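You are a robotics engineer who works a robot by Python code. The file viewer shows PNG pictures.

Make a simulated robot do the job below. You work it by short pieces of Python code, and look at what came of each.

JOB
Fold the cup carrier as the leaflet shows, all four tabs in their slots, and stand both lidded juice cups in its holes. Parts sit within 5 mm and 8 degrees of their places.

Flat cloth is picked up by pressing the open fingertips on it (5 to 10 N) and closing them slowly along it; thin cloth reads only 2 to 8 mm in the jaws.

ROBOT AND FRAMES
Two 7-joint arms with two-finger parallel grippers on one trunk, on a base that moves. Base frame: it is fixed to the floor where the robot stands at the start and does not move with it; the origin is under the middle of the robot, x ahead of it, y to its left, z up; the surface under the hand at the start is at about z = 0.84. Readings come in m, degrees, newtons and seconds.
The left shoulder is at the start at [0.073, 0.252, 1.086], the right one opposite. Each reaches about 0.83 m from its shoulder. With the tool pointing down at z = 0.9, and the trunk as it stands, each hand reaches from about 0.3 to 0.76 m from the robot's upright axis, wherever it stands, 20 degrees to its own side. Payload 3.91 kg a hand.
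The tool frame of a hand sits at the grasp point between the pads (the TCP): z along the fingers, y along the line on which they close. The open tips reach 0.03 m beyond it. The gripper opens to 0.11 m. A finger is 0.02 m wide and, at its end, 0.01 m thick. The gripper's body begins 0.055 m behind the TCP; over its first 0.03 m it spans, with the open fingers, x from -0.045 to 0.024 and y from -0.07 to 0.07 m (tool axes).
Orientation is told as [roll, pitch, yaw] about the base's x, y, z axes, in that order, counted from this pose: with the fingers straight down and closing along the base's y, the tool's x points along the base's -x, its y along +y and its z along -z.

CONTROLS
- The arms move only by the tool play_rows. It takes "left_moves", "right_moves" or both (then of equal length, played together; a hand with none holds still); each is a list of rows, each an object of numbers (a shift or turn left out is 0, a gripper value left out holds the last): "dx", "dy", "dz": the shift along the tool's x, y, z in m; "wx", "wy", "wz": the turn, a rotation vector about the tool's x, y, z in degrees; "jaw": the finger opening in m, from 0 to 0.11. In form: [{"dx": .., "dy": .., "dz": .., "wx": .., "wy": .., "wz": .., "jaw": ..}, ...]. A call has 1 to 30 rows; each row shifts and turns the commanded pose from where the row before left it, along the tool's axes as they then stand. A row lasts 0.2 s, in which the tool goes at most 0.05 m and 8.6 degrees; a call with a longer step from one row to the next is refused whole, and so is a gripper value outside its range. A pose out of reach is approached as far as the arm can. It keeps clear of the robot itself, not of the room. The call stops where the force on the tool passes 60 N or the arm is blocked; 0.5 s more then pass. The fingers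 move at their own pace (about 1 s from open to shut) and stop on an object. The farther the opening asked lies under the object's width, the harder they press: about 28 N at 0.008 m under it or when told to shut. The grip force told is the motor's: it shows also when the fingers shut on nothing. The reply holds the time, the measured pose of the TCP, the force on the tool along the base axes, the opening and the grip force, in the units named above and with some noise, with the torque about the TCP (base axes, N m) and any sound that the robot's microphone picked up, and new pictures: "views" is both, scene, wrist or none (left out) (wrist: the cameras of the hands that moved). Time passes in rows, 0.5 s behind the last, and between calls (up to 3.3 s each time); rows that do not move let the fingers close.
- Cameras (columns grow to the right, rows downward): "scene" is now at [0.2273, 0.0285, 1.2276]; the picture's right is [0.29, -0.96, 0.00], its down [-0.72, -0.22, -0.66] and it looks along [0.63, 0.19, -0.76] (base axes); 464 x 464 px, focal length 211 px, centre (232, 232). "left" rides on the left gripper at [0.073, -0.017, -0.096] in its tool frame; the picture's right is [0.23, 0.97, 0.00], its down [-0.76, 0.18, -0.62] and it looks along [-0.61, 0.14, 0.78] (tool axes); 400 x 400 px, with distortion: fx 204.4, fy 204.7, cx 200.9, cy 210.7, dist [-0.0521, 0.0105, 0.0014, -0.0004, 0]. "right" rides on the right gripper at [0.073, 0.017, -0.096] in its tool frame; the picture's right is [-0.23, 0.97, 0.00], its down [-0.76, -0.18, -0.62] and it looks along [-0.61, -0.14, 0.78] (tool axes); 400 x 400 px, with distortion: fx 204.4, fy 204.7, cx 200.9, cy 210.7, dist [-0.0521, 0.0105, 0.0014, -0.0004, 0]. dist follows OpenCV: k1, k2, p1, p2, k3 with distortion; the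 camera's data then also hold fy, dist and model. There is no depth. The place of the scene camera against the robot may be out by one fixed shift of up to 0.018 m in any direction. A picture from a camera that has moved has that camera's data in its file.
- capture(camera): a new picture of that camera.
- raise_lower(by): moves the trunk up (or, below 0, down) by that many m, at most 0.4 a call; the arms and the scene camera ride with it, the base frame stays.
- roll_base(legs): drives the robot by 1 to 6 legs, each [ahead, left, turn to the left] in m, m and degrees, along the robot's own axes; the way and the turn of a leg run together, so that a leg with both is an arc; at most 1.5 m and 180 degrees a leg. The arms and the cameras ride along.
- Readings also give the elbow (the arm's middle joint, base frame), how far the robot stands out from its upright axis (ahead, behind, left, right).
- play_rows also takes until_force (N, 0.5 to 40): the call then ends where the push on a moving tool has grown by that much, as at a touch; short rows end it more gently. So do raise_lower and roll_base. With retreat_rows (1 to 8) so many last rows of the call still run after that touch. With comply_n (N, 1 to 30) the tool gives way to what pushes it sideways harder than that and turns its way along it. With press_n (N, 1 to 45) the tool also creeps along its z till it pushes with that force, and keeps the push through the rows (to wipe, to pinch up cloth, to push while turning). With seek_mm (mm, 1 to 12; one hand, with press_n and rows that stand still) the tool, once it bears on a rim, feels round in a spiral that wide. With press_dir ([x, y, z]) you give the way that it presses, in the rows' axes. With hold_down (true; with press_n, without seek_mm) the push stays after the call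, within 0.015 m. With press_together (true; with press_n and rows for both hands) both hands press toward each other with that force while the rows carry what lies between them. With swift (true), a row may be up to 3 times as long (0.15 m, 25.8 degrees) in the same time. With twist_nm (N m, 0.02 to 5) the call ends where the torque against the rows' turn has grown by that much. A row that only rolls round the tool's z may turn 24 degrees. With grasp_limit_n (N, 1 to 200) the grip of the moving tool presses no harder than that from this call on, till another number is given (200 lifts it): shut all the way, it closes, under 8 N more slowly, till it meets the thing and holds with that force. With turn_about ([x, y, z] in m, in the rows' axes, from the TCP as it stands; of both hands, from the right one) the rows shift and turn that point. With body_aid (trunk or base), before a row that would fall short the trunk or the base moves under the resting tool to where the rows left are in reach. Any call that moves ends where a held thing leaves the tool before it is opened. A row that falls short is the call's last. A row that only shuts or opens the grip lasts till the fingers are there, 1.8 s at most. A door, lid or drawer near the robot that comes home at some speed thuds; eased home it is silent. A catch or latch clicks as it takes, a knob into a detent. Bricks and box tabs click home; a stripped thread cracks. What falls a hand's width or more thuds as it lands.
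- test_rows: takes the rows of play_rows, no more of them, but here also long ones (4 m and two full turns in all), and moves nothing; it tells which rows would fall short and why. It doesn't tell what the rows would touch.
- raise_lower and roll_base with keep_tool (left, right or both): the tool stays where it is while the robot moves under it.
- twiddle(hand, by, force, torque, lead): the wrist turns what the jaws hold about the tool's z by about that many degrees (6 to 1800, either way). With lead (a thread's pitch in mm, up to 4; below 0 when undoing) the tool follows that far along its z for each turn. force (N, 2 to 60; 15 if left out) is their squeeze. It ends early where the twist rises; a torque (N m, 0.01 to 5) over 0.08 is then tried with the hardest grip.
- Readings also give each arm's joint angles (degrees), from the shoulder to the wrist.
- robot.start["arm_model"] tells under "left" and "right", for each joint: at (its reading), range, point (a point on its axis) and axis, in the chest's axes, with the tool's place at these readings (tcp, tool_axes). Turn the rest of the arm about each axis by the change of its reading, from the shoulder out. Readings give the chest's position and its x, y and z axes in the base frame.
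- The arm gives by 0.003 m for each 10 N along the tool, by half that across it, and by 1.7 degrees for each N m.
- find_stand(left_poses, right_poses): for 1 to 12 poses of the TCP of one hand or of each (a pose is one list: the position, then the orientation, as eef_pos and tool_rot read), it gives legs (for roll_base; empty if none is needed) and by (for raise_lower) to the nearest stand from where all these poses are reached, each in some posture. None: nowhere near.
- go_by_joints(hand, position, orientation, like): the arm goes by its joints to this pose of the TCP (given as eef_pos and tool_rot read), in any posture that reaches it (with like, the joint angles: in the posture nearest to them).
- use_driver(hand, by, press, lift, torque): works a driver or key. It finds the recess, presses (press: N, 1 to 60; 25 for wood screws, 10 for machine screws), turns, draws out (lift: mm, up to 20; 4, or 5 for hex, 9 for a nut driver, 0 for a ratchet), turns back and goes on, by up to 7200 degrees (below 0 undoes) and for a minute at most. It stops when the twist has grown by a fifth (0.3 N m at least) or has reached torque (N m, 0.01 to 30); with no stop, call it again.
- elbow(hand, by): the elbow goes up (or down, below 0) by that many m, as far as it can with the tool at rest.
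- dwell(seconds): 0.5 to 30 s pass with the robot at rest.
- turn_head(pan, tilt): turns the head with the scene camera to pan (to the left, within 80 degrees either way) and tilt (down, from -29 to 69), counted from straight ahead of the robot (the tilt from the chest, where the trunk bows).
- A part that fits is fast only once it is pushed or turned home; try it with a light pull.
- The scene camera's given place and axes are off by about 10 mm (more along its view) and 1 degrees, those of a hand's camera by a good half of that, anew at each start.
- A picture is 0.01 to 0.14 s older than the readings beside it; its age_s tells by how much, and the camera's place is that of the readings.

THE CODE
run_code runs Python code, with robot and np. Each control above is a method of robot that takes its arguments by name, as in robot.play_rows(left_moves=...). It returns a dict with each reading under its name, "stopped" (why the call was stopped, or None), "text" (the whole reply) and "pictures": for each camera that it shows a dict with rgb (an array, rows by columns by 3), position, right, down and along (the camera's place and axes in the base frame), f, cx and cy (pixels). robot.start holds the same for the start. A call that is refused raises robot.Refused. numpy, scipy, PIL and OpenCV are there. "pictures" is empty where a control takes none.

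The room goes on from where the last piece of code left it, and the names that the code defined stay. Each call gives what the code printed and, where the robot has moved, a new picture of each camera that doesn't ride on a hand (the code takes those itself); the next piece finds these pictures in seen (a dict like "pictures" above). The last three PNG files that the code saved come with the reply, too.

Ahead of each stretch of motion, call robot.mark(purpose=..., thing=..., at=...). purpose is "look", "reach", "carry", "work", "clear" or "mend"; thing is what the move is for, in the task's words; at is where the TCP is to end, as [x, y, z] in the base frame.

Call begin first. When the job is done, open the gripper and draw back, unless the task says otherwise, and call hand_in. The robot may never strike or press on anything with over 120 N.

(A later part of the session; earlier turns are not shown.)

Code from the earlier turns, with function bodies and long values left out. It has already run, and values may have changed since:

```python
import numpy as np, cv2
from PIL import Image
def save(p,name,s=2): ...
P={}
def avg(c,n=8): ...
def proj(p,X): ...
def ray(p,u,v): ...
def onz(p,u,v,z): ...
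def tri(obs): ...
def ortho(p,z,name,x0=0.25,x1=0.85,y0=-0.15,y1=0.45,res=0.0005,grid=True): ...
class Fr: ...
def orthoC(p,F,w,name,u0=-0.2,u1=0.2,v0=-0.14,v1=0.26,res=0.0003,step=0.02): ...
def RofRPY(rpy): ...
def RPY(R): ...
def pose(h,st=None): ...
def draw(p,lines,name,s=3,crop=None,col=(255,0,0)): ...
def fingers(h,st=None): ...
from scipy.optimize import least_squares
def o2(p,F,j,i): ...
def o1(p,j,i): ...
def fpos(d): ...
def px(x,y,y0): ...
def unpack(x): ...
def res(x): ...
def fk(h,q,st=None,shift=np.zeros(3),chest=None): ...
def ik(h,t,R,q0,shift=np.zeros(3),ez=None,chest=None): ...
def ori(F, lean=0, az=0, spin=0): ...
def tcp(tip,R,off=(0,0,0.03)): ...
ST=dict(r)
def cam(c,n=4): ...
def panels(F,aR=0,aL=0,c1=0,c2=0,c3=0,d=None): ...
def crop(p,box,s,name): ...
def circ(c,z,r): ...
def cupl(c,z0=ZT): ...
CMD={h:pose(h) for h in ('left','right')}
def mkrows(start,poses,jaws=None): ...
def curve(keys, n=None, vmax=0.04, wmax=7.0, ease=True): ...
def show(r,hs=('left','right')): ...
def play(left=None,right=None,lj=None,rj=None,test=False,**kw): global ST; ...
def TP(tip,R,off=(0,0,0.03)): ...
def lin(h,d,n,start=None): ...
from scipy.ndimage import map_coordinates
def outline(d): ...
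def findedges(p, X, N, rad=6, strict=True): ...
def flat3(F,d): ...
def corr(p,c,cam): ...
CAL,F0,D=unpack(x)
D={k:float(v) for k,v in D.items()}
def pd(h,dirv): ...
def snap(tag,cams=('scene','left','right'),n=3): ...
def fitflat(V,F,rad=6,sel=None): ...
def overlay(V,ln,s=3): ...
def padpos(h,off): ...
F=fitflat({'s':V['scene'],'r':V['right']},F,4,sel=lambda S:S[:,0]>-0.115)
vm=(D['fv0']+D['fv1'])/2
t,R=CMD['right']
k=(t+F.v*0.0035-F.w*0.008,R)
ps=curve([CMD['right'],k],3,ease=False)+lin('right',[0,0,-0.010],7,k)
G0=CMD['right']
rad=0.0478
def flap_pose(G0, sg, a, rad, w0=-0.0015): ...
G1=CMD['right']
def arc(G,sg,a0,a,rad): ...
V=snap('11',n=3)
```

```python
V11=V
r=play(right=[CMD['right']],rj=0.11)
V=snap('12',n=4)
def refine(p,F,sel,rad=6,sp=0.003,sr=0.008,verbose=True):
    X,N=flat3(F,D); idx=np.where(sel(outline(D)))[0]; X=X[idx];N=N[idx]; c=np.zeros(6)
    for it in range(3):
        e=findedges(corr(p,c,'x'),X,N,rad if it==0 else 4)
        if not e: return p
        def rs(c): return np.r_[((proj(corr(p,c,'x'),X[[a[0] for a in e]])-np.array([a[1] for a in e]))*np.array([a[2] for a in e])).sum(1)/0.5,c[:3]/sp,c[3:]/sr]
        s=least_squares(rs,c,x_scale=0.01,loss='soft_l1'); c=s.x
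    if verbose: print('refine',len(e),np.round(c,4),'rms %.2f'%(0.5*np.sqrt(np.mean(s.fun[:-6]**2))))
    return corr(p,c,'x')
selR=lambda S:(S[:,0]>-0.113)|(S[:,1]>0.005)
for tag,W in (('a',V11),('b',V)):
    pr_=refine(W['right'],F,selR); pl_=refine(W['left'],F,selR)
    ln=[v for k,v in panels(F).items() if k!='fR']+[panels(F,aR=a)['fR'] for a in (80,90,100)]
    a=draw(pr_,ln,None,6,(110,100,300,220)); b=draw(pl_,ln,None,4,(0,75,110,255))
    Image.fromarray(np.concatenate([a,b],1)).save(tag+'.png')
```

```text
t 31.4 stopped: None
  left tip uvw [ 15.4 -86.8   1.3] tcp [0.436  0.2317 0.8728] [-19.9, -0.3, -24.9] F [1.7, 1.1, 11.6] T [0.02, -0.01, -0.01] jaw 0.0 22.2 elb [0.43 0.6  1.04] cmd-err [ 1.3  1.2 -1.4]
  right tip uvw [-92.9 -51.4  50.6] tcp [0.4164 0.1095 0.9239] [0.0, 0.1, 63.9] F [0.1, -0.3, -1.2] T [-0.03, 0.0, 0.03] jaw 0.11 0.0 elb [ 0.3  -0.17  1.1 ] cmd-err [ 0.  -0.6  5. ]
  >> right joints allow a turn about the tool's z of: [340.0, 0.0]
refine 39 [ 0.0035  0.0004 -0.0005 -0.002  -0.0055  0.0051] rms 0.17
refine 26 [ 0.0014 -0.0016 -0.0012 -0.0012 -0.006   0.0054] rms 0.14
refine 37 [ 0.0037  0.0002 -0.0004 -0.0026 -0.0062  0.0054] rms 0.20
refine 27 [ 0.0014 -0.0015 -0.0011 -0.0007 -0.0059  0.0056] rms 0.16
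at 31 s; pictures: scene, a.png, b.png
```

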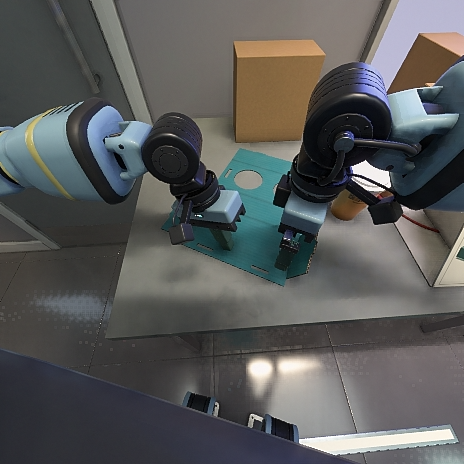

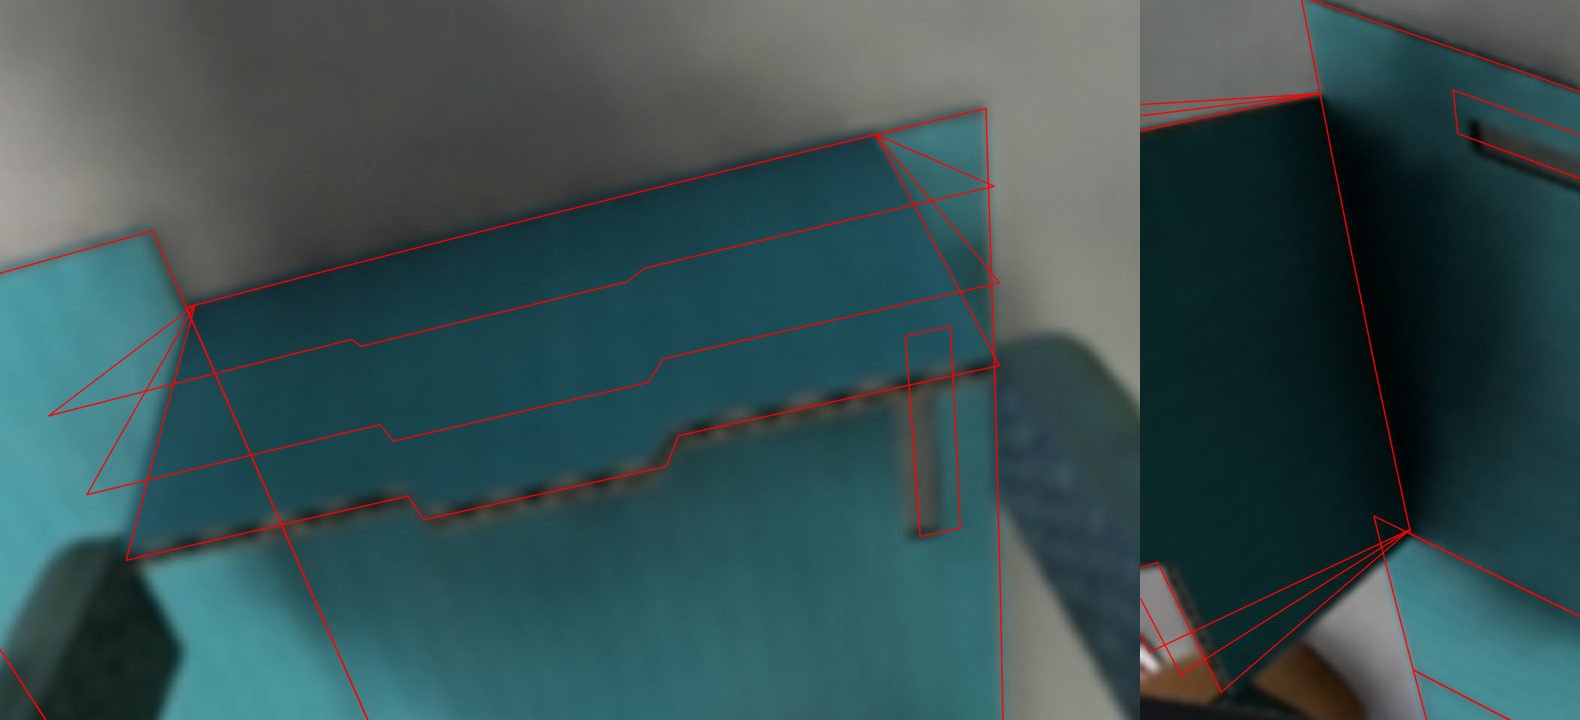

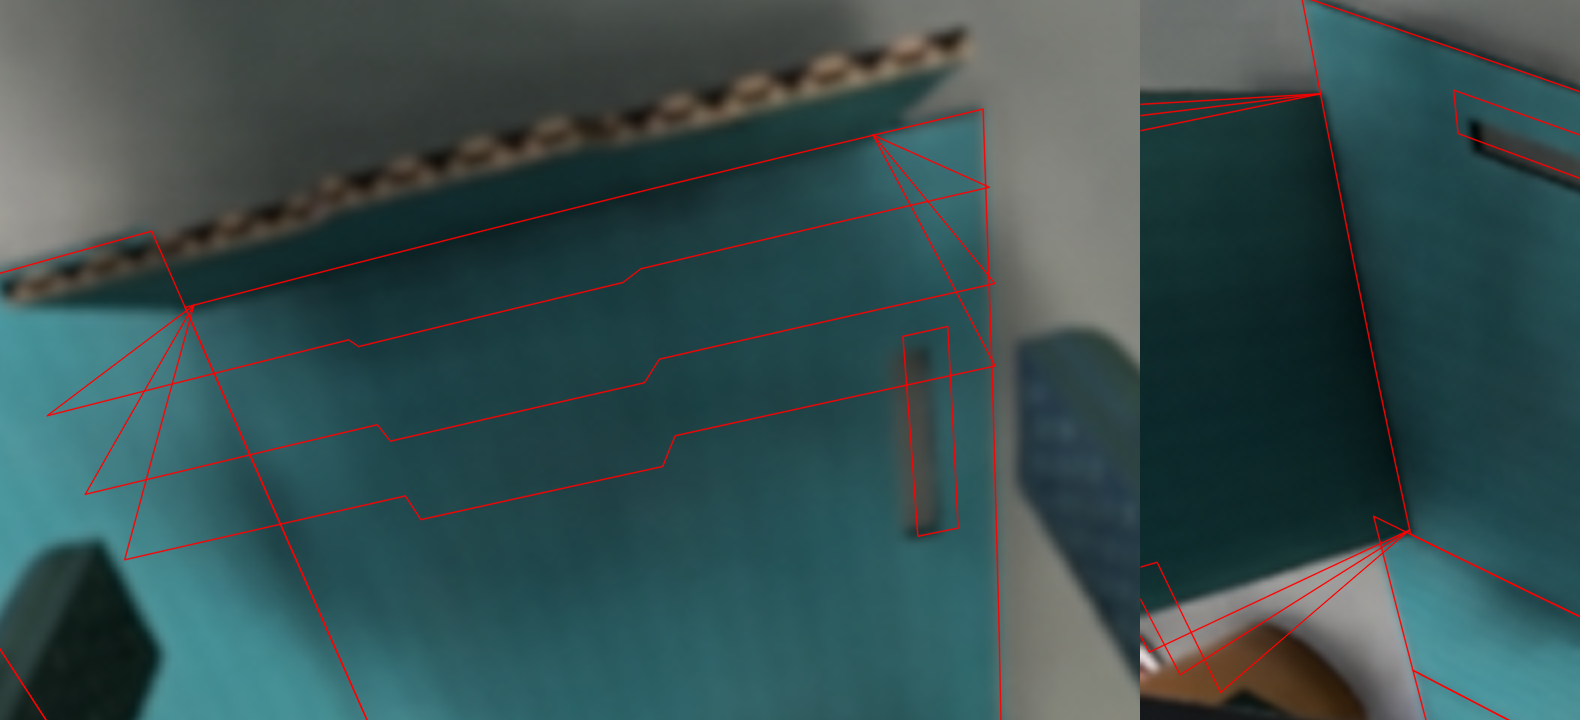

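```python
from scipy.optimize import brentq, minimize_scalar
WH=-0.0015
def flapedge(F,sg,a,vs,rad=None):
    a=np.radians(a); rad=rad or D['e']; return F(np.full(len(vs),sg*(D['a']+rad*np.cos(a))),np.array(vs),np.full(len(vs),WH+rad*np.sin(a)))
def flapangle(p,F,sg,lo=50,hi=140):
    # the cut edge is brown: look for the peak of R-G along the swept edge
    im=p['rgb'].astype(float); K=im[...,0]-0.75*im[...,1]; A=np.arange(lo,hi,0.25)
    vs=np.r_[np.linspace(-0.098,-0.074,12),np.linspace(-0.033,-0.008,12)]
    sc=[]
    for a in A:
        uv=proj(p,flapedge(F,sg,a,vs))-0.5; sc.append(map_coordinates(K,[uv[:,1],uv[:,0]],order=1,mode='nearest').mean())
    sc=np.array(sc); return A,sc
def peak(A,sc,a0,a1):
    m=(A>=a0)&(A<=a1); s=sc[m]-np.median(sc[m]); s=np.clip(s-0.4*s.max(),0,None); return (A[m]*s).sum()/s.sum()
for W,rg in ((V11,(92,110)),(V,(58,76))):
    p=refine(W['right'],F,selR); A,sc=flapangle(p,F,-1); print(peak(A,sc,*rg)); m=(A>=rg[0])&(A<=rg[1]); print(np.round(sc[m][::2],0))
```

```text
refine 39 [ 0.0035  0.0004 -0.0005 -0.002  -0.0055  0.0051] rms 0.17
101.51674387799387
[-28. -28. -28. -28. -28. -28. -28. -28. -27. -27. -27. -25. -23. -18. -12.  -6.   0.   5.   9.  10.   9.   5.   0.  -5. -10. -14. -17. -18. -19.
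 -20. -20. -20. -20. -20. -20. -20. -21.]
refine 37 [ 0.0037  0.0002 -0.0004 -0.0026 -0.0062  0.0054] rms 0.20
66.96636142766066
[ 21.  20.  20.  20.  20.  19.  19.  19.  19.  18.  18.  17.  16.  16.  18.  20.  23.  25.  28.  27.  19.   6.  -5. -13. -16. -17. -17. -16. -16.
 -17. -17. -18. -18. -19. -19. -20. -20.]
at 31 s; pictures: none, as the robot has not moved
```

```python
Rp=CMD['right'][1]
def pushpose(sg,a,R,rho=0.042,du=0.0):
    # lower inner edge of the fingertips on the flap's outer face
    a=np.radians(a); u=D['a']+rho*np.cos(a)+0.0015*np.sin(a)+du; w=WH+rho*np.sin(a)-0.0015*np.cos(a)
    return TP(F(sg*(u+0.010),vm,w),R)
k0=TP(F(-0.152,vm,0.046),Rp); k1=TP(F(-0.153,vm,0.038),Rp)
ps=curve([CMD['right'],k0],4)+[k1,k1,TP(F(-0.14,vm,0.040),Rp)]+[pushpose(-1,a,Rp) for a in (88,100,110,118,122,123,123,123)]
js=[None]*3+[0.078]
robot.mark(purpose="work",thing="over-fold the right end flap so that it stays upright",at=list(map(float,ps[-1][0])))
r=play(right=ps,rj=js)
V=snap('13',n=4)
def showflap(V,angs,name='a'):
    pr_=refine(V['right'],F,selR); pl_=refine(V['left'],F,selR)
    ln=[v for k,v in panels(F).items() if k!='fR']
    Fh=Fr(F.o+[0,0,WH],F.ang); ln+=[panels(Fh,aR=a)['fR'] for a in angs]
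    a=draw(pr_,ln,None,5,(90,80,320,240)); b=draw(pl_,ln,None,4,(0,70,130,270))
    Image.fromarray(np.concatenate([a,b],1)).save(name+'.png'); return pr_,pl_
pr_,pl_=showflap(V,(120,130))
A,sc=flapangle(pr_,F,-1); print(peak(A,sc,110,135))
```

```text
t 34.5 stopped: None
  left tip uvw [ 15.2 -87.3   1.2] tcp [0.4356 0.2318 0.8727] [-20.1, -0.2, -24.9] F [-0.6, -1.0, 13.0] T [-0.02, 0.01, 0.01] jaw 0.0 21.5 elb [0.43 0.6  1.04] cmd-err [ 0.9  1.3 -1.5]
  right tip uvw [-98.9 -52.8  38.1] tcp [0.4125 0.1046 0.9114] [0.1, -0.1, 63.5] F [2.3, -0.8, 8.7] T [0.0, -0.07, -0.12] jaw 0.104 10.3 elb [ 0.29 -0.18  1.09] cmd-err [0.9 0.8 3.5]
  >> right joints allow a turn about the tool's z of: [340.0, 0.0]
refine 33 [ 0.0004 -0.0001 -0.0008 -0.0011 -0.0011 -0.0024] rms 0.22
refine 26 [ 0.0005  0.0005  0.001  -0.005  -0.0021 -0.0023] rms 0.12
114.41827422417275
at 35 s; pictures: scene, a.png
```

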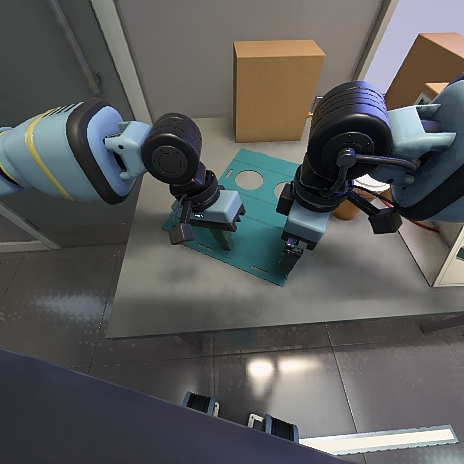

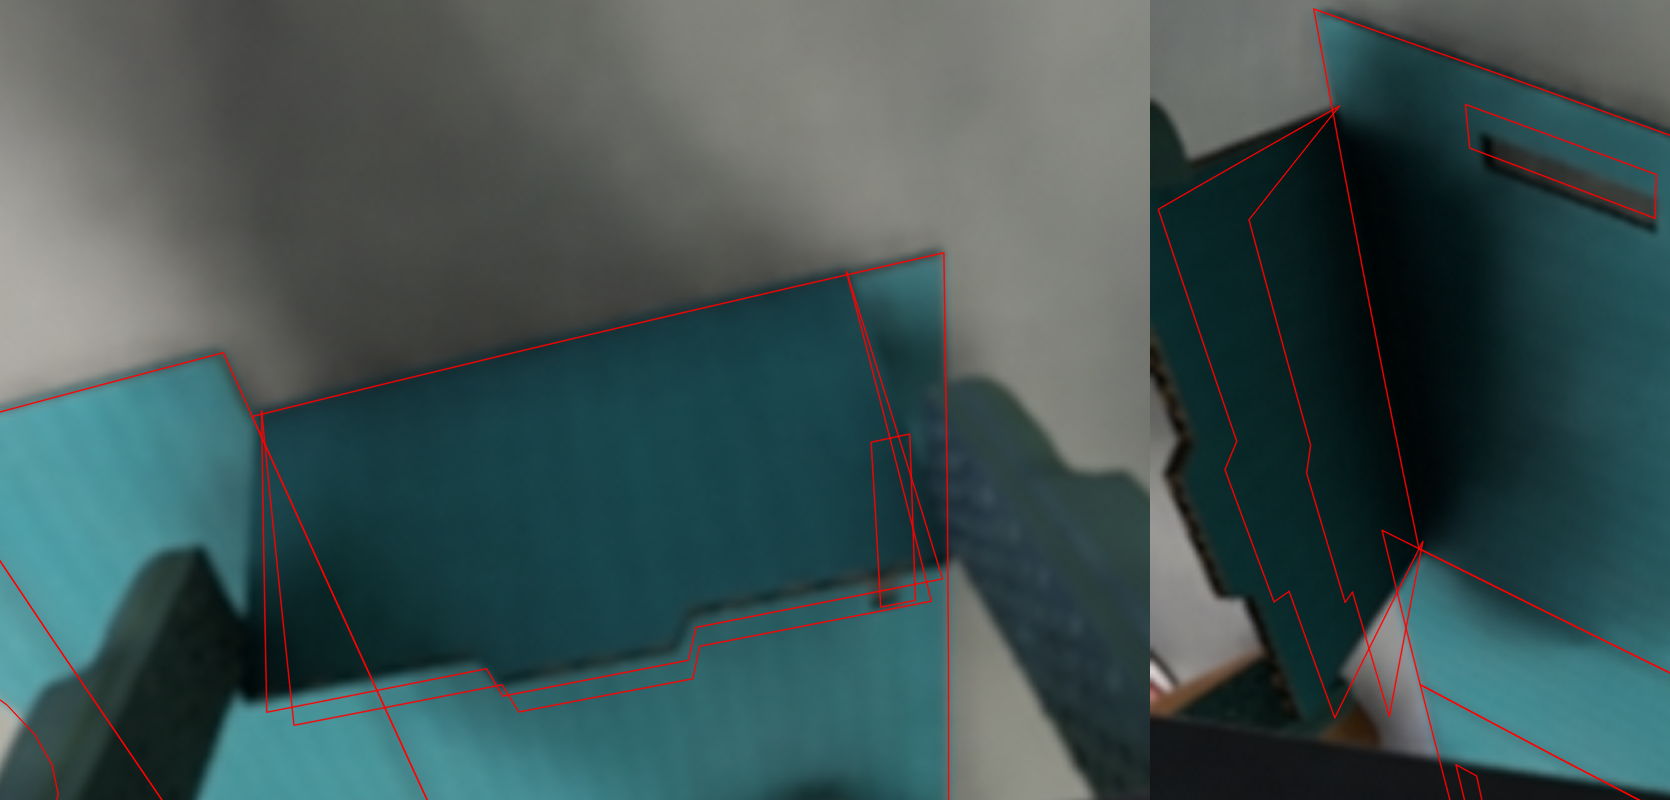

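```python
G2=CMD['right']
def rel(G,da,a0,rad,sg,dr=0.0):
    t,R=arc(G,sg,a0,a0+da,rad); a=np.radians(a0+da); return (t+dr*(sg*F.u*np.cos(a)+F.w*np.sin(a)),R)
r=play(right=[rel(G2,d,113.5,0.047,-1,0.001) for d in (4,8,11,11)])
V=snap('14',cams=('left','right'),n=4)
pr_,pl_=showflap(V,(120,130))
A,sc=flapangle(pl_,F,-1); print(peak(A,sc,116,135))
```

```text
t 35.5 stopped: None
  left tip uvw [ 15.2 -87.2   1.2] tcp [0.4356 0.2317 0.8727] [-20.1, -0.2, -24.9] F [-0.6, 0.3, 12.8] T [-0.02, 0.0, -0.01] jaw 0.0 22.2 elb [0.43 0.6  1.04] cmd-err [ 0.9  1.2 -1.5]
  right tip uvw [-91.1 -52.9  33.1] tcp [0.4158 0.1118 0.9064] [0.0, 0.2, 63.5] F [1.3, -1.2, 5.0] T [-0.11, -0.05, -0.08] jaw 0.104 10.3 elb [ 0.3  -0.17  1.09] cmd-err [0.5 0.4 2.1]
  >> right joints allow a turn about the tool's z of: [340.0, 0.0]
refine 32 [ 0.0011 -0.0001  0.0004  0.0006 -0.0017 -0.0058] rms 0.20
refine 25 [ 0.0005  0.0005  0.001  -0.0053 -0.0024 -0.0023] rms 0.15
118.78250775065894
at 36 s; pictures: scene, a.png
```

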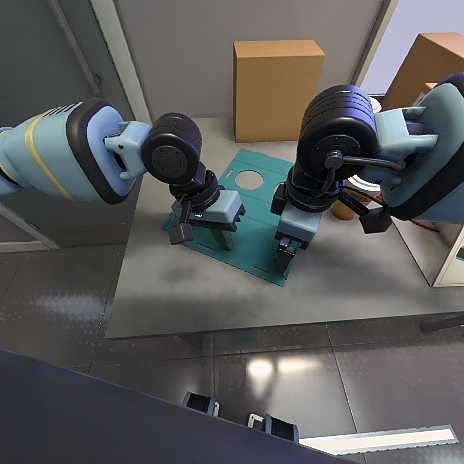

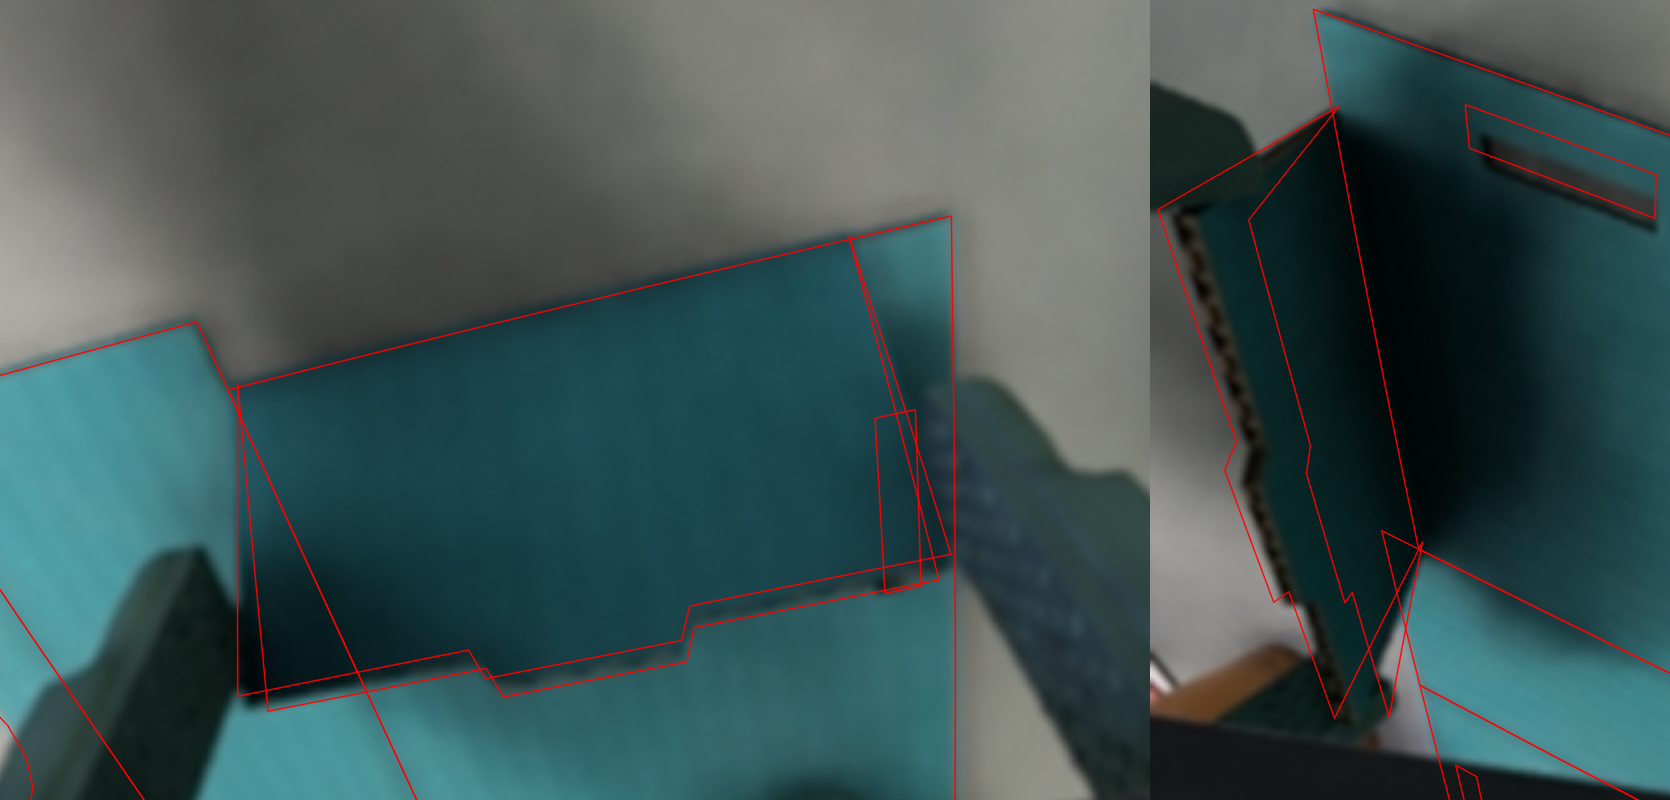

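```python
G3=CMD['right']
r=play(right=[rel(G3,d,123,0.047,-1,0.001) for d in (-8,-20,-28,-28)],rj=[None,None,None,0.11])
V=snap('15',cams=('left','right'),n=4)
pr_,pl_=showflap(V,(90,))
A,sc=flapangle(pr_,F,-1); print(peak(A,sc,80,100)); m=(A>=84)&(A<=96); print(np.round(sc[m][::2],0))
```

```text
t 37.3 stopped: None
  left tip uvw [ 15.2 -87.3   1.2] tcp [0.4356 0.2318 0.8727] [-20.1, -0.2, -24.9] F [-0.7, -0.6, 12.0] T [-0.07, -0.02, 0.0] jaw 0.0 22.1 elb [0.43 0.6  1.04] cmd-err [ 0.9  1.3 -1.5]
  right tip uvw [-112.1  -53.3   38.7] tcp [0.4063 0.093  0.912 ] [0.1, 0.1, 63.6] F [0.1, -0.1, -0.4] T [-0.01, 0.01, -0.01] jaw 0.1101 0.1 elb [ 0.29 -0.19  1.08] cmd-err [ 0.3  0.8 -0.7]
  >> right joints allow a turn about the tool's z of: [340.0, 0.0]
refine 30 [ 0.0002  0.0014 -0.     -0.0023  0.001  -0.0048] rms 0.19
refine 26 [ 0.      0.0008  0.0009 -0.0029 -0.0002 -0.0025] rms 0.15
81.7939474654869
[-10. -17. -21. -23. -23. -23. -23. -23. -23. -22. -22. -22. -22. -22. -22. -22. -23. -23. -23. -23. -23. -24. -24. -24. -24.]
at 37 s; pictures: scene, a.png
```

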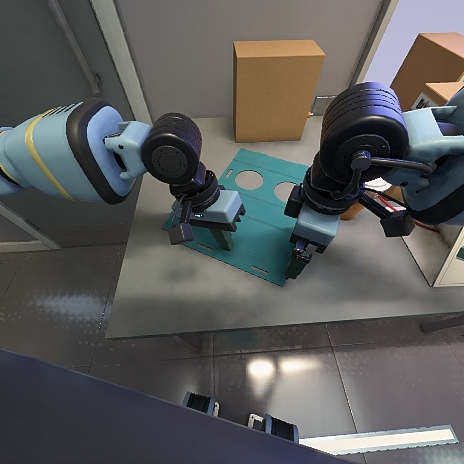

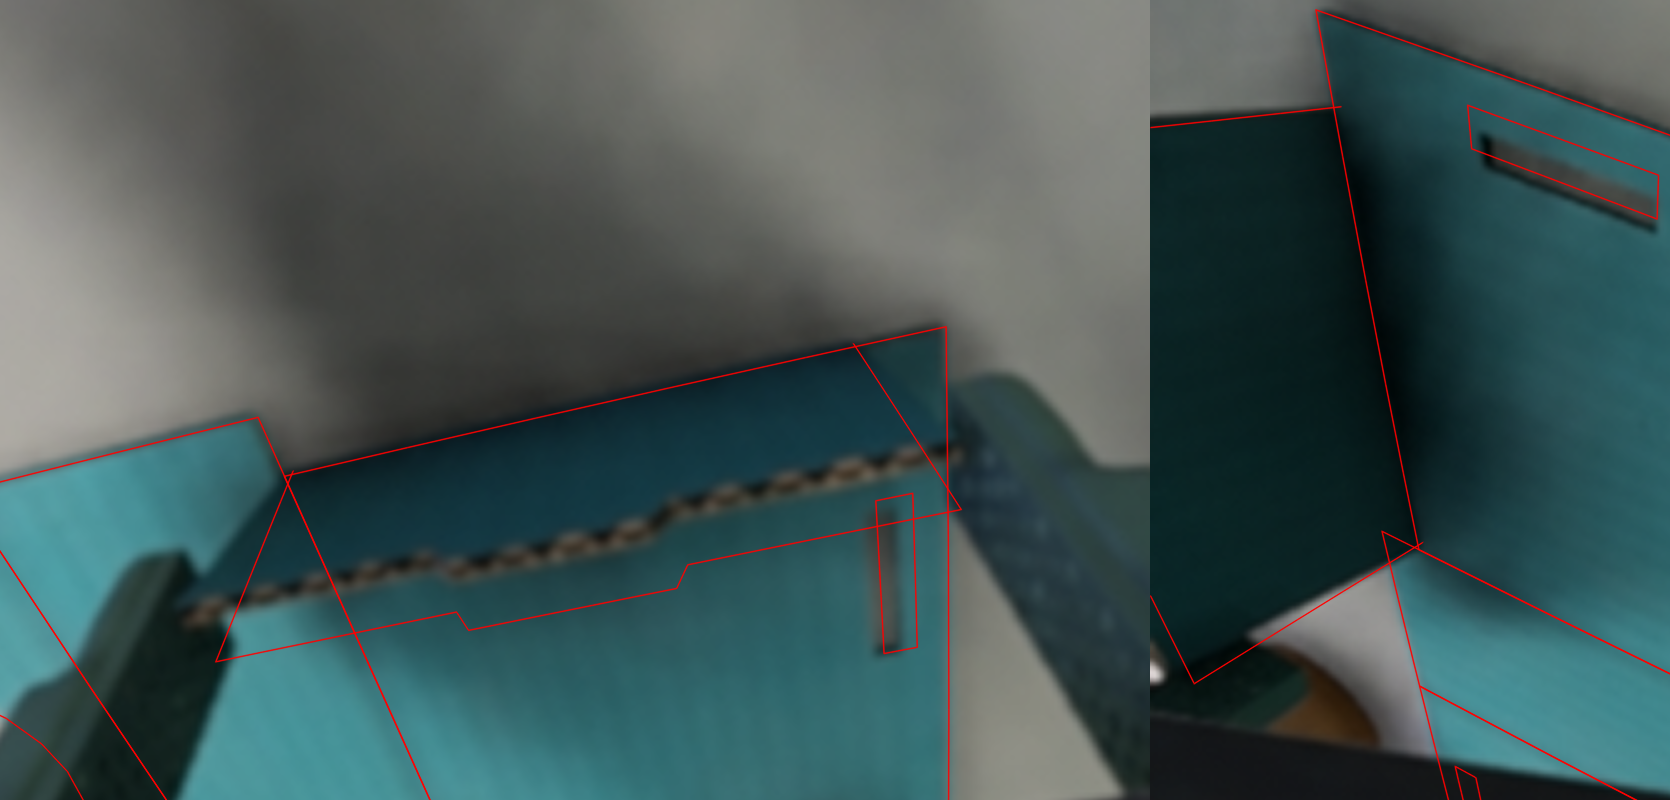

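```python
G4=CMD['right']
r=play(right=[G4],rj=0.0)
r=play(right=[rel(G4,d,81.5,0.049,-1,0.002*d/56) for d in (6,17,30,42,51,56,56)])
V=snap('16',cams=('left','right'),n=4)
pr_,pl_=showflap(V,(130,140))
A,sc=flapangle(pl_,F,-1,100,150); m=(A>=124)&(A<=142); print(np.round(sc[m][::2],0))
```

```text
t 38.3 stopped: None
  left tip uvw [ 15.2 -87.3   1.2] tcp [0.4356 0.2318 0.8727] [-20.1, -0.2, -24.9] F [1.2, -0.6, 12.4] T [-0.07, 0.0, -0.02] jaw 0.0 22.4 elb [0.43 0.6  1.04] cmd-err [ 0.9  1.3 -1.5]
  right tip uvw [-112.   -53.    38.9] tcp [0.4066 0.093  0.9122] [0.1, 0.0, 63.6] F [-1.3, -0.2, -0.4] T [0.01, 0.03, 0.0] jaw 0.104 10.5 elb [ 0.29 -0.19  1.09] cmd-err [ 0.6  0.8 -0.5]
  >> right joints allow a turn about the tool's z of: [340.0, 0.0]
t 39.8 stopped: None
  left tip uvw [ 15.2 -87.2   1.2] tcp [0.4356 0.2318 0.8727] [-20.1, -0.3, -24.9] F [0.0, 0.7, 12.8] T [-0.02, 0.0, 0.05] jaw 0.0 21.9 elb [0.43 0.6  1.04] cmd-err [ 0.9  1.3 -1.5]
  right tip uvw [-68.3 -52.1  26. ] tcp [0.4265 0.1322 0.8993] [-0.1, 0.5, 63.5] F [-2.5, -2.2, 2.2] T [-0.18, -0.06, -0.12] jaw 0.1043 10.5 elb [ 0.3  -0.15  1.08] cmd-err [ 0.9 -0.3  0.6]
  >> right joints allow a turn about the tool's z of: [340.0, 0.0]
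refine 35 [ 0.0021  0.0004 -0.0012 -0.0018 -0.0025 -0.0025] rms 0.19
refine 22 [ 0.0003  0.001   0.0009 -0.0006 -0.0003 -0.0014] rms 0.13
[ 19.  19.  19.  19.  20.  20.  20.  20.  21.  21.  21.  22.  22.  22.  21.  16.  12.   9.   8.   6.   2.  -5. -10. -12. -14. -14. -14. -14. -14.
 -14. -15. -15. -16. -16. -17. -17. -17.]
at 40 s; pictures: scene, a.png
```

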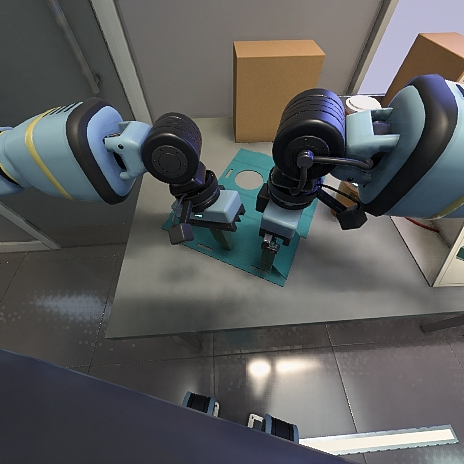

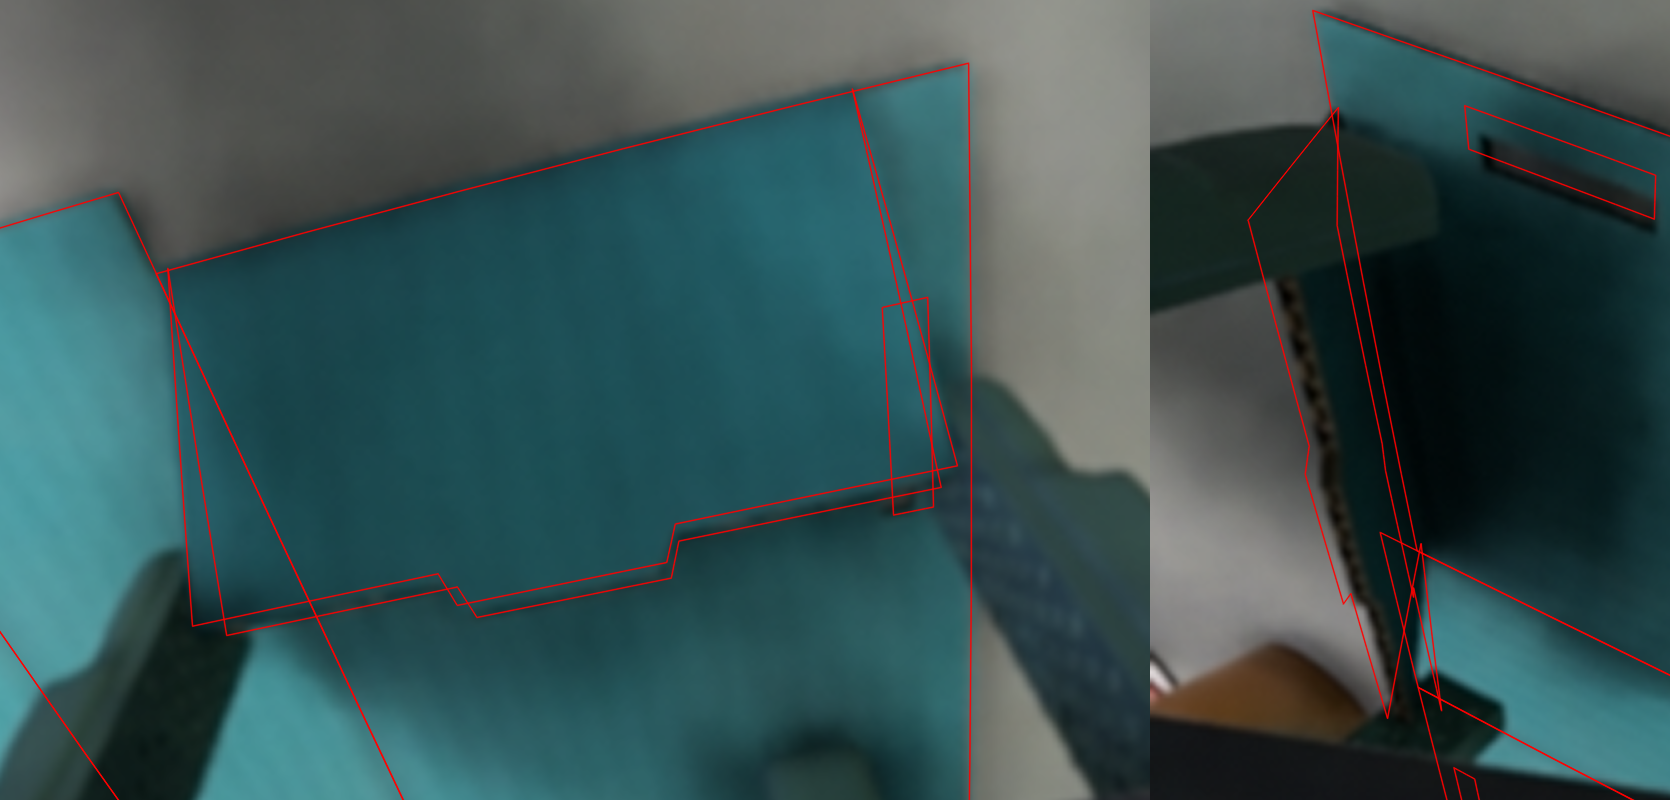

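```python
def profile(p,F,u0,v0,du,dv,n=81,spread=0.008):
    im=p['rgb'].astype(float); G=im[...,1]-im[...,0]; s=np.linspace(-1,1,n); o=0
    for k in np.linspace(-1,1,9):
        tu,tv=(0,k*spread) if du else (k*spread,0)
        uv=proj(p,F(u0+s*du+tu,v0+s*dv+tv,0*s))-0.5; o=o+map_coordinates(G,[uv[:,1],uv[:,0]],order=3)/9
    x=(u0+s*du if du else v0+s*dv); hi=(o[:6].mean()+o[-6:].mean())/2; wgt=(hi-o)/hi
    m=wgt>0.15; return round((x*wgt)[m].sum()/wgt[m].sum()*1000,1), round(wgt.sum()*abs(x[1]-x[0])*1000,1)
allsel=lambda S:np.ones(len(S),bool)
vt=D['h']+D['t']/2
for k,c in (('s3','scene'),('scene2','scene'),('r3','right'),('l3','left'),('left','left')):
    p=refine(corr(P[k],CAL[c],c),F0,allsel,verbose=False)
    print(k,'topL',profile(p,F0,0.111,vt,0.010,0),'topR',profile(p,F0,-0.111,vt,0.010,0),'len',profile(p,F0,0.111,vt,0,0.03,spread=0.001),'floor',profile(p,F0,0.06,-0.108,0,0.010),profile(p,F0,-0.06,-0.108,0,0.010),profile(p,F0,-0.06,-0.108,0.03,0,spread=0.001))
p=refine(V11['right'],F,selR); print(profile(p,F,-0.111,vt,0.010,0),profile(p,F,-0.111,vt,0,0.03,spread=0.001))
p=refine(corr(P['l5'],CAL['left'],'left'),F0,allsel);print(profile(p,F0,0.06,-0.108,0,0.010),profile(p,F0,-0.06,-0.108,0,0.010),profile(p,F0,-0.06,-0.108,0.03,0,spread=0.001))
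```

```text
s3 topL (np.float64(109.8), np.float64(7.7)) topR (np.float64(-110.7), np.float64(8.5)) len (np.float64(115.5), np.float64(31.1)) floor (np.float64(-108.1), np.float64(6.4)) (np.float64(-107.9), np.float64(6.3)) (np.float64(-59.6), np.float64(31.4))
scene2 topL (np.float64(109.9), np.float64(7.0)) topR (np.float64(-110.9), np.float64(8.6)) len (np.float64(113.1), np.float64(23.1)) floor (np.float64(-108.5), np.float64(6.4)) (np.float64(-107.9), np.float64(6.3)) (np.float64(-60.0), np.float64(32.4))
r3 topL (np.float64(110.0), np.float64(7.1)) topR (np.float64(-111.8), np.float64(8.2)) len (np.float64(116.0), np.float64(28.5)) floor (np.float64(-108.0), np.float64(6.6)) (np.float64(-107.8), np.float64(6.6)) (np.float64(-59.6), np.float64(34.5))
code30:7: RuntimeWarning: invalid value encountered in scalar divide
  m=wgt>0.15; return round((x*wgt)[m].sum()/wgt[m].sum()*1000,1), round(wgt.sum()*abs(x[1]-x[0])*1000,1)
l3 topL (np.float64(110.1), np.float64(7.7)) topR (np.float64(nan), np.float64(0.3)) len (np.float64(115.8), np.float64(30.0)) floor (np.float64(-107.9), np.float64(5.7)) (np.float64(-107.7), np.float64(6.0)) (np.float64(-59.8), np.float64(31.6))
left topL (np.float64(110.0), np.float64(7.0)) topR (np.float64(nan), np.float64(-0.5)) len (np.float64(115.4), np.float64(27.9)) floor (np.float64(-108.1), np.float64(6.2)) (np.float64(-107.8), np.float64(6.2)) (np.float64(-59.7), np.float64(32.2))
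refine 39 [ 0.0035  0.0004 -0.0005 -0.002  -0.0055  0.0051] rms 0.17
(np.float64(-109.8), np.float64(8.2)) (np.float64(115.8), np.float64(34.7))
refine 37 [ 0.     -0.0008  0.0002 -0.0036 -0.0008  0.0002] rms 0.19
(np.float64(-107.5), np.float64(5.9)) (np.float64(-107.6), np.float64(5.6)) (np.float64(-60.2), np.float64(34.2))
at 40 s; pictures: none, as the robot has not moved
```

```python
AH=0.1102; EH=D['a']+D['e']-AH
def flapedge(F,sg,a,vs,rad=None):
    a=np.radians(a); rad=rad or EH; return F(np.full(len(vs),sg*(AH+rad*np.cos(a))),np.array(vs),np.full(len(vs),WH+rad*np.sin(a)))
def flapstrip(p,F,sg,a0,a1,name=None):
    # unwrap the swept cylinder: rows = angle, cols = v
    A=np.arange(a0,a1,0.05); vs=np.arange(-0.112,0.006,0.0001)
    uv=np.stack([proj(p,flapedge(F,sg,a,vs)) for a in A]).astype('float32')-0.5
    o=np.clip(cv2.remap(p['rgb'].astype('float32'),uv[...,0],uv[...,1],cv2.INTER_CUBIC)*1.6,0,255).astype('uint8')
    for a in range(int(a0)+1,int(a1)):
        i=int(round((a-a0)/0.05)); cv2.line(o,(0,i),(60,i),(255,255,0),1); cv2.line(o,(o.shape[1]-60,i),(o.shape[1],i),(255,255,0),1)
        if a%2==0: cv2.putText(o,str(a),(62,i+5),0,0.45,(255,255,0),1)
    return o
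def pic(tag,c): return refine(corr(P[tag+c],CAL[c],c),F,selR,verbose=False)
ims=[flapstrip(pic('11','right'),F,-1,93,107),flapstrip(pic('12','right'),F,-1,59,73),flapstrip(pic('14','left'),F,-1,115,129),flapstrip(pic('15','right'),F,-1,74,88),flapstrip(pic('16','left'),F,-1,125,139)]
Image.fromarray(np.concatenate(ims,0)).save('a.png')
```

```text
at 40 s; pictures: a.png
```

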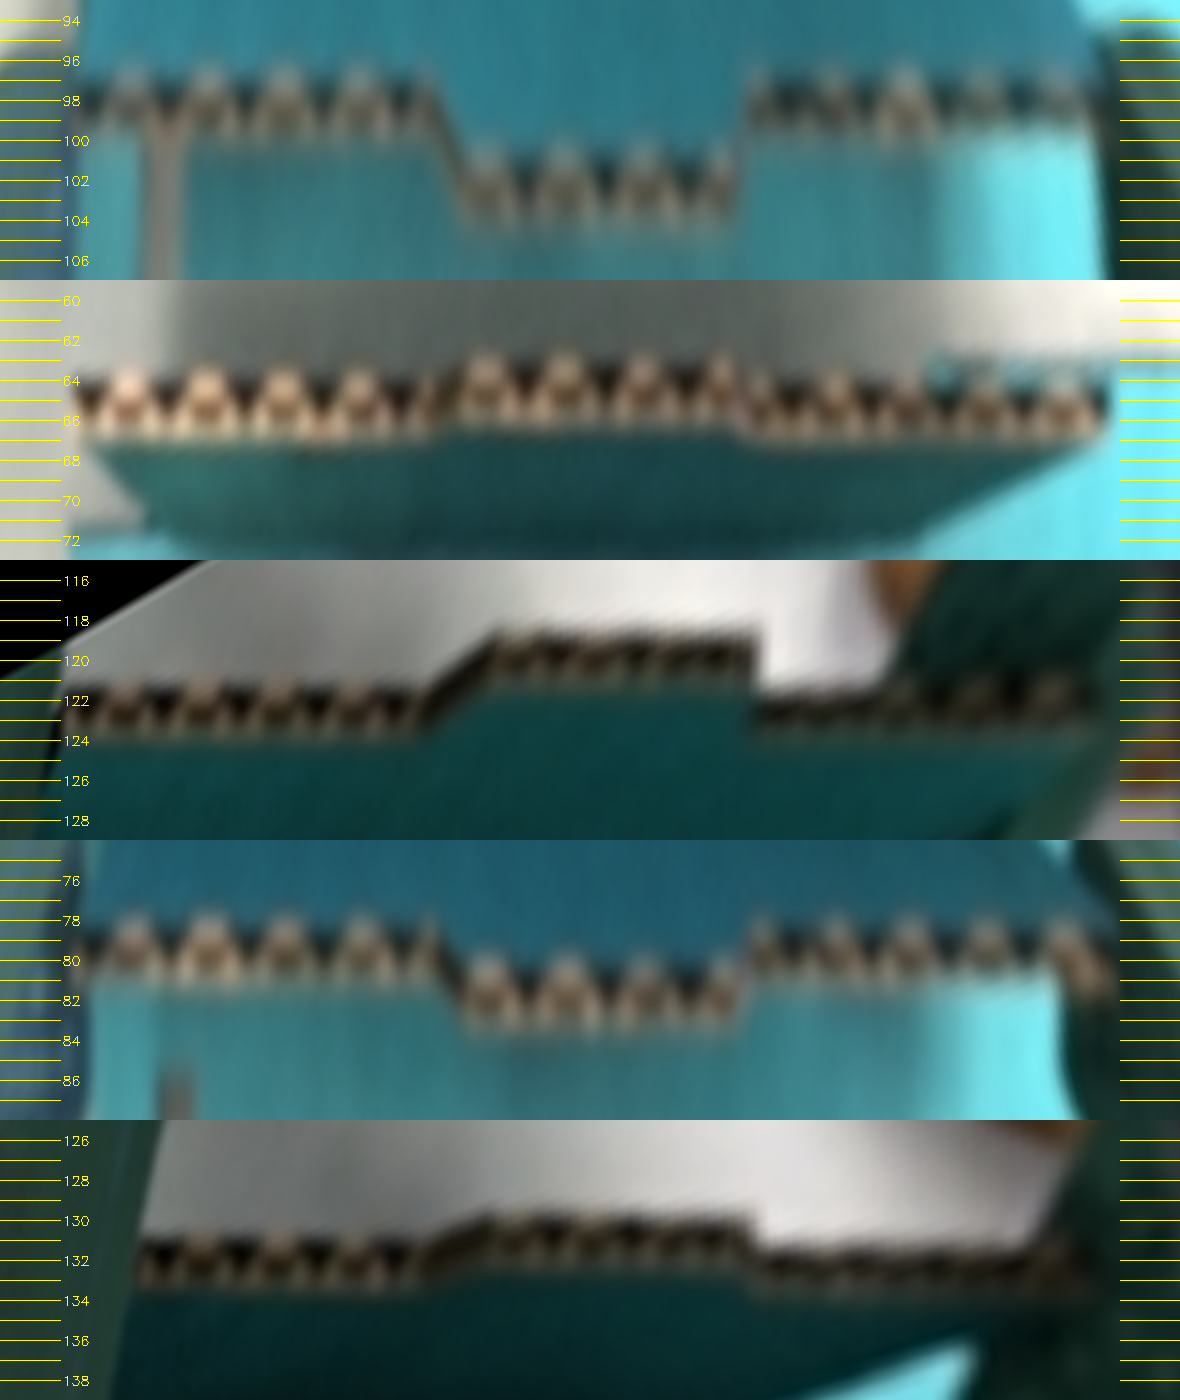

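```python
G5=CMD['right']
r=play(right=[rel(G5,d,132.3,0.050,-1,0.0003) for d in (4,6.8,6.8)])
V=snap('17',cams=('left',),n=4)
Image.fromarray(flapstrip(pic('17','left'),F,-1,131,146)).save('a.png')
```

```text
t 40.5 stopped: None
  left tip uvw [ 15.3 -87.2   1.2] tcp [0.4357 0.2318 0.8727] [-20.0, -0.2, -25.0] F [0.1, -0.2, 12.6] T [-0.02, 0.02, 0.0] jaw 0.0 22.1 elb [0.43 0.6  1.04] cmd-err [ 1.   1.3 -1.5]
  right tip uvw [-64.2 -51.3  21.9] tcp [0.4291 0.1355 0.8952] [0.0, 0.6, 63.7] F [-1.1, -2.5, 1.5] T [-0.17, 0.0, -0.04] jaw 0.1039 10.0 elb [ 0.31 -0.15  1.08] cmd-err [ 1.6 -0.9  0.5]
  >> right joints allow a turn about the tool's z of: [340.0, 0.0]
at 41 s; pictures: scene, a.png
```

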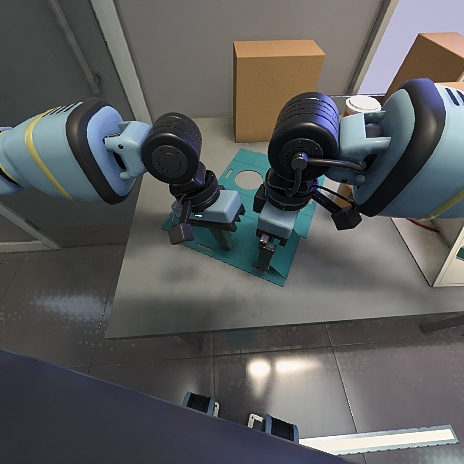

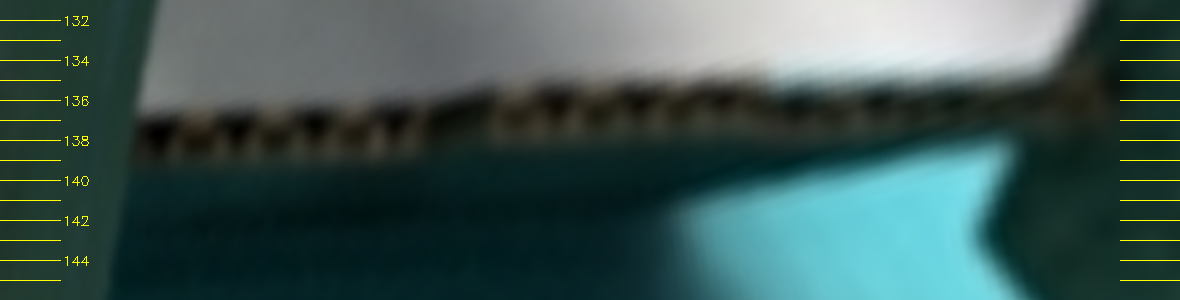

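```python
ims=[]
for tag in ('14','16','17'):
    p=dict(pic('14','left')); p['rgb']=P[tag+'left']['rgb']; a0={'14':115,'16':125,'17':131}[tag]
    ims.append(flapstrip(p,F,-1,a0,a0+14))
Image.fromarray(np.concatenate(ims,0)).save('a.png')
```

```text
at 41 s; pictures: a.png
```

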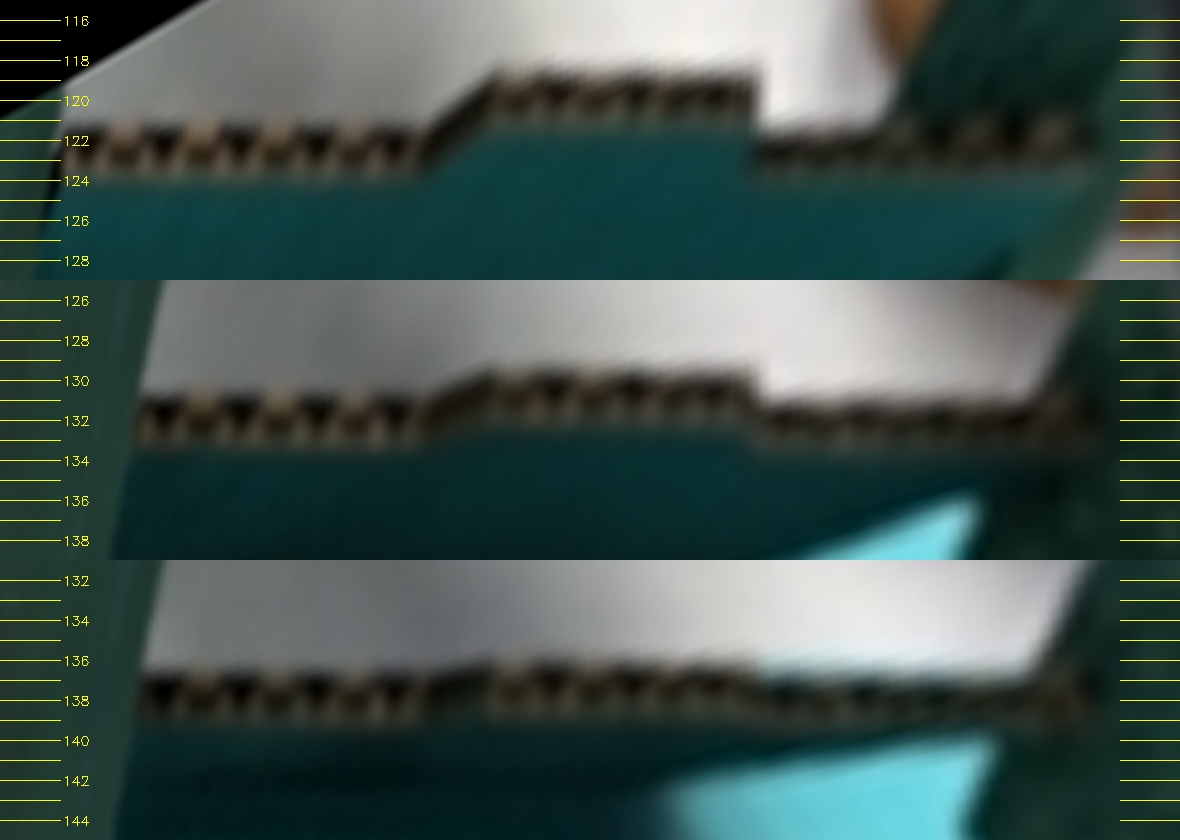

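```python
G6=CMD['right']
r=play(right=[rel(G6,d,138,0.050,-1,0.0) for d in (1.2,1.2,1.2,-6,-22,-38,-48,-48)],rj=[None]*7+[0.11])
V=snap('18',n=4)
Image.fromarray(flapstrip(pic('18','right'),F,-1,83,97)).save('b.png')
pr_,pl_=showflap(V,(90,))
```

```text
t 42.4 stopped: None
  left tip uvw [ 15.3 -87.2   1.2] tcp [0.4357 0.2318 0.8727] [-20.0, -0.2, -25.0] F [-0.8, -0.1, 13.0] T [-0.03, 0.03, -0.01] jaw 0.0 21.7 elb [0.43 0.6  1.04] cmd-err [ 1.   1.3 -1.5]
  right tip uvw [-98.5 -53.1  37.3] tcp [0.4124 0.1053 0.9106] [0.0, 0.3, 63.8] F [0.4, -0.5, -0.3] T [0.0, 0.04, 0.0] jaw 0.1102 0.1 elb [ 0.3  -0.18  1.09] cmd-err [ 1.2  2.3 -0.6]
  >> right joints allow a turn about the tool's z of: [340.0, 0.0]
refine 32 [ 0.0009 -0.0004 -0.0004 -0.0001 -0.0019 -0.0011] rms 0.14
refine 26 [ 0.0007  0.0004  0.001  -0.0048 -0.0032 -0.0008] rms 0.14
at 42 s; pictures: scene, b.png, a.png
```

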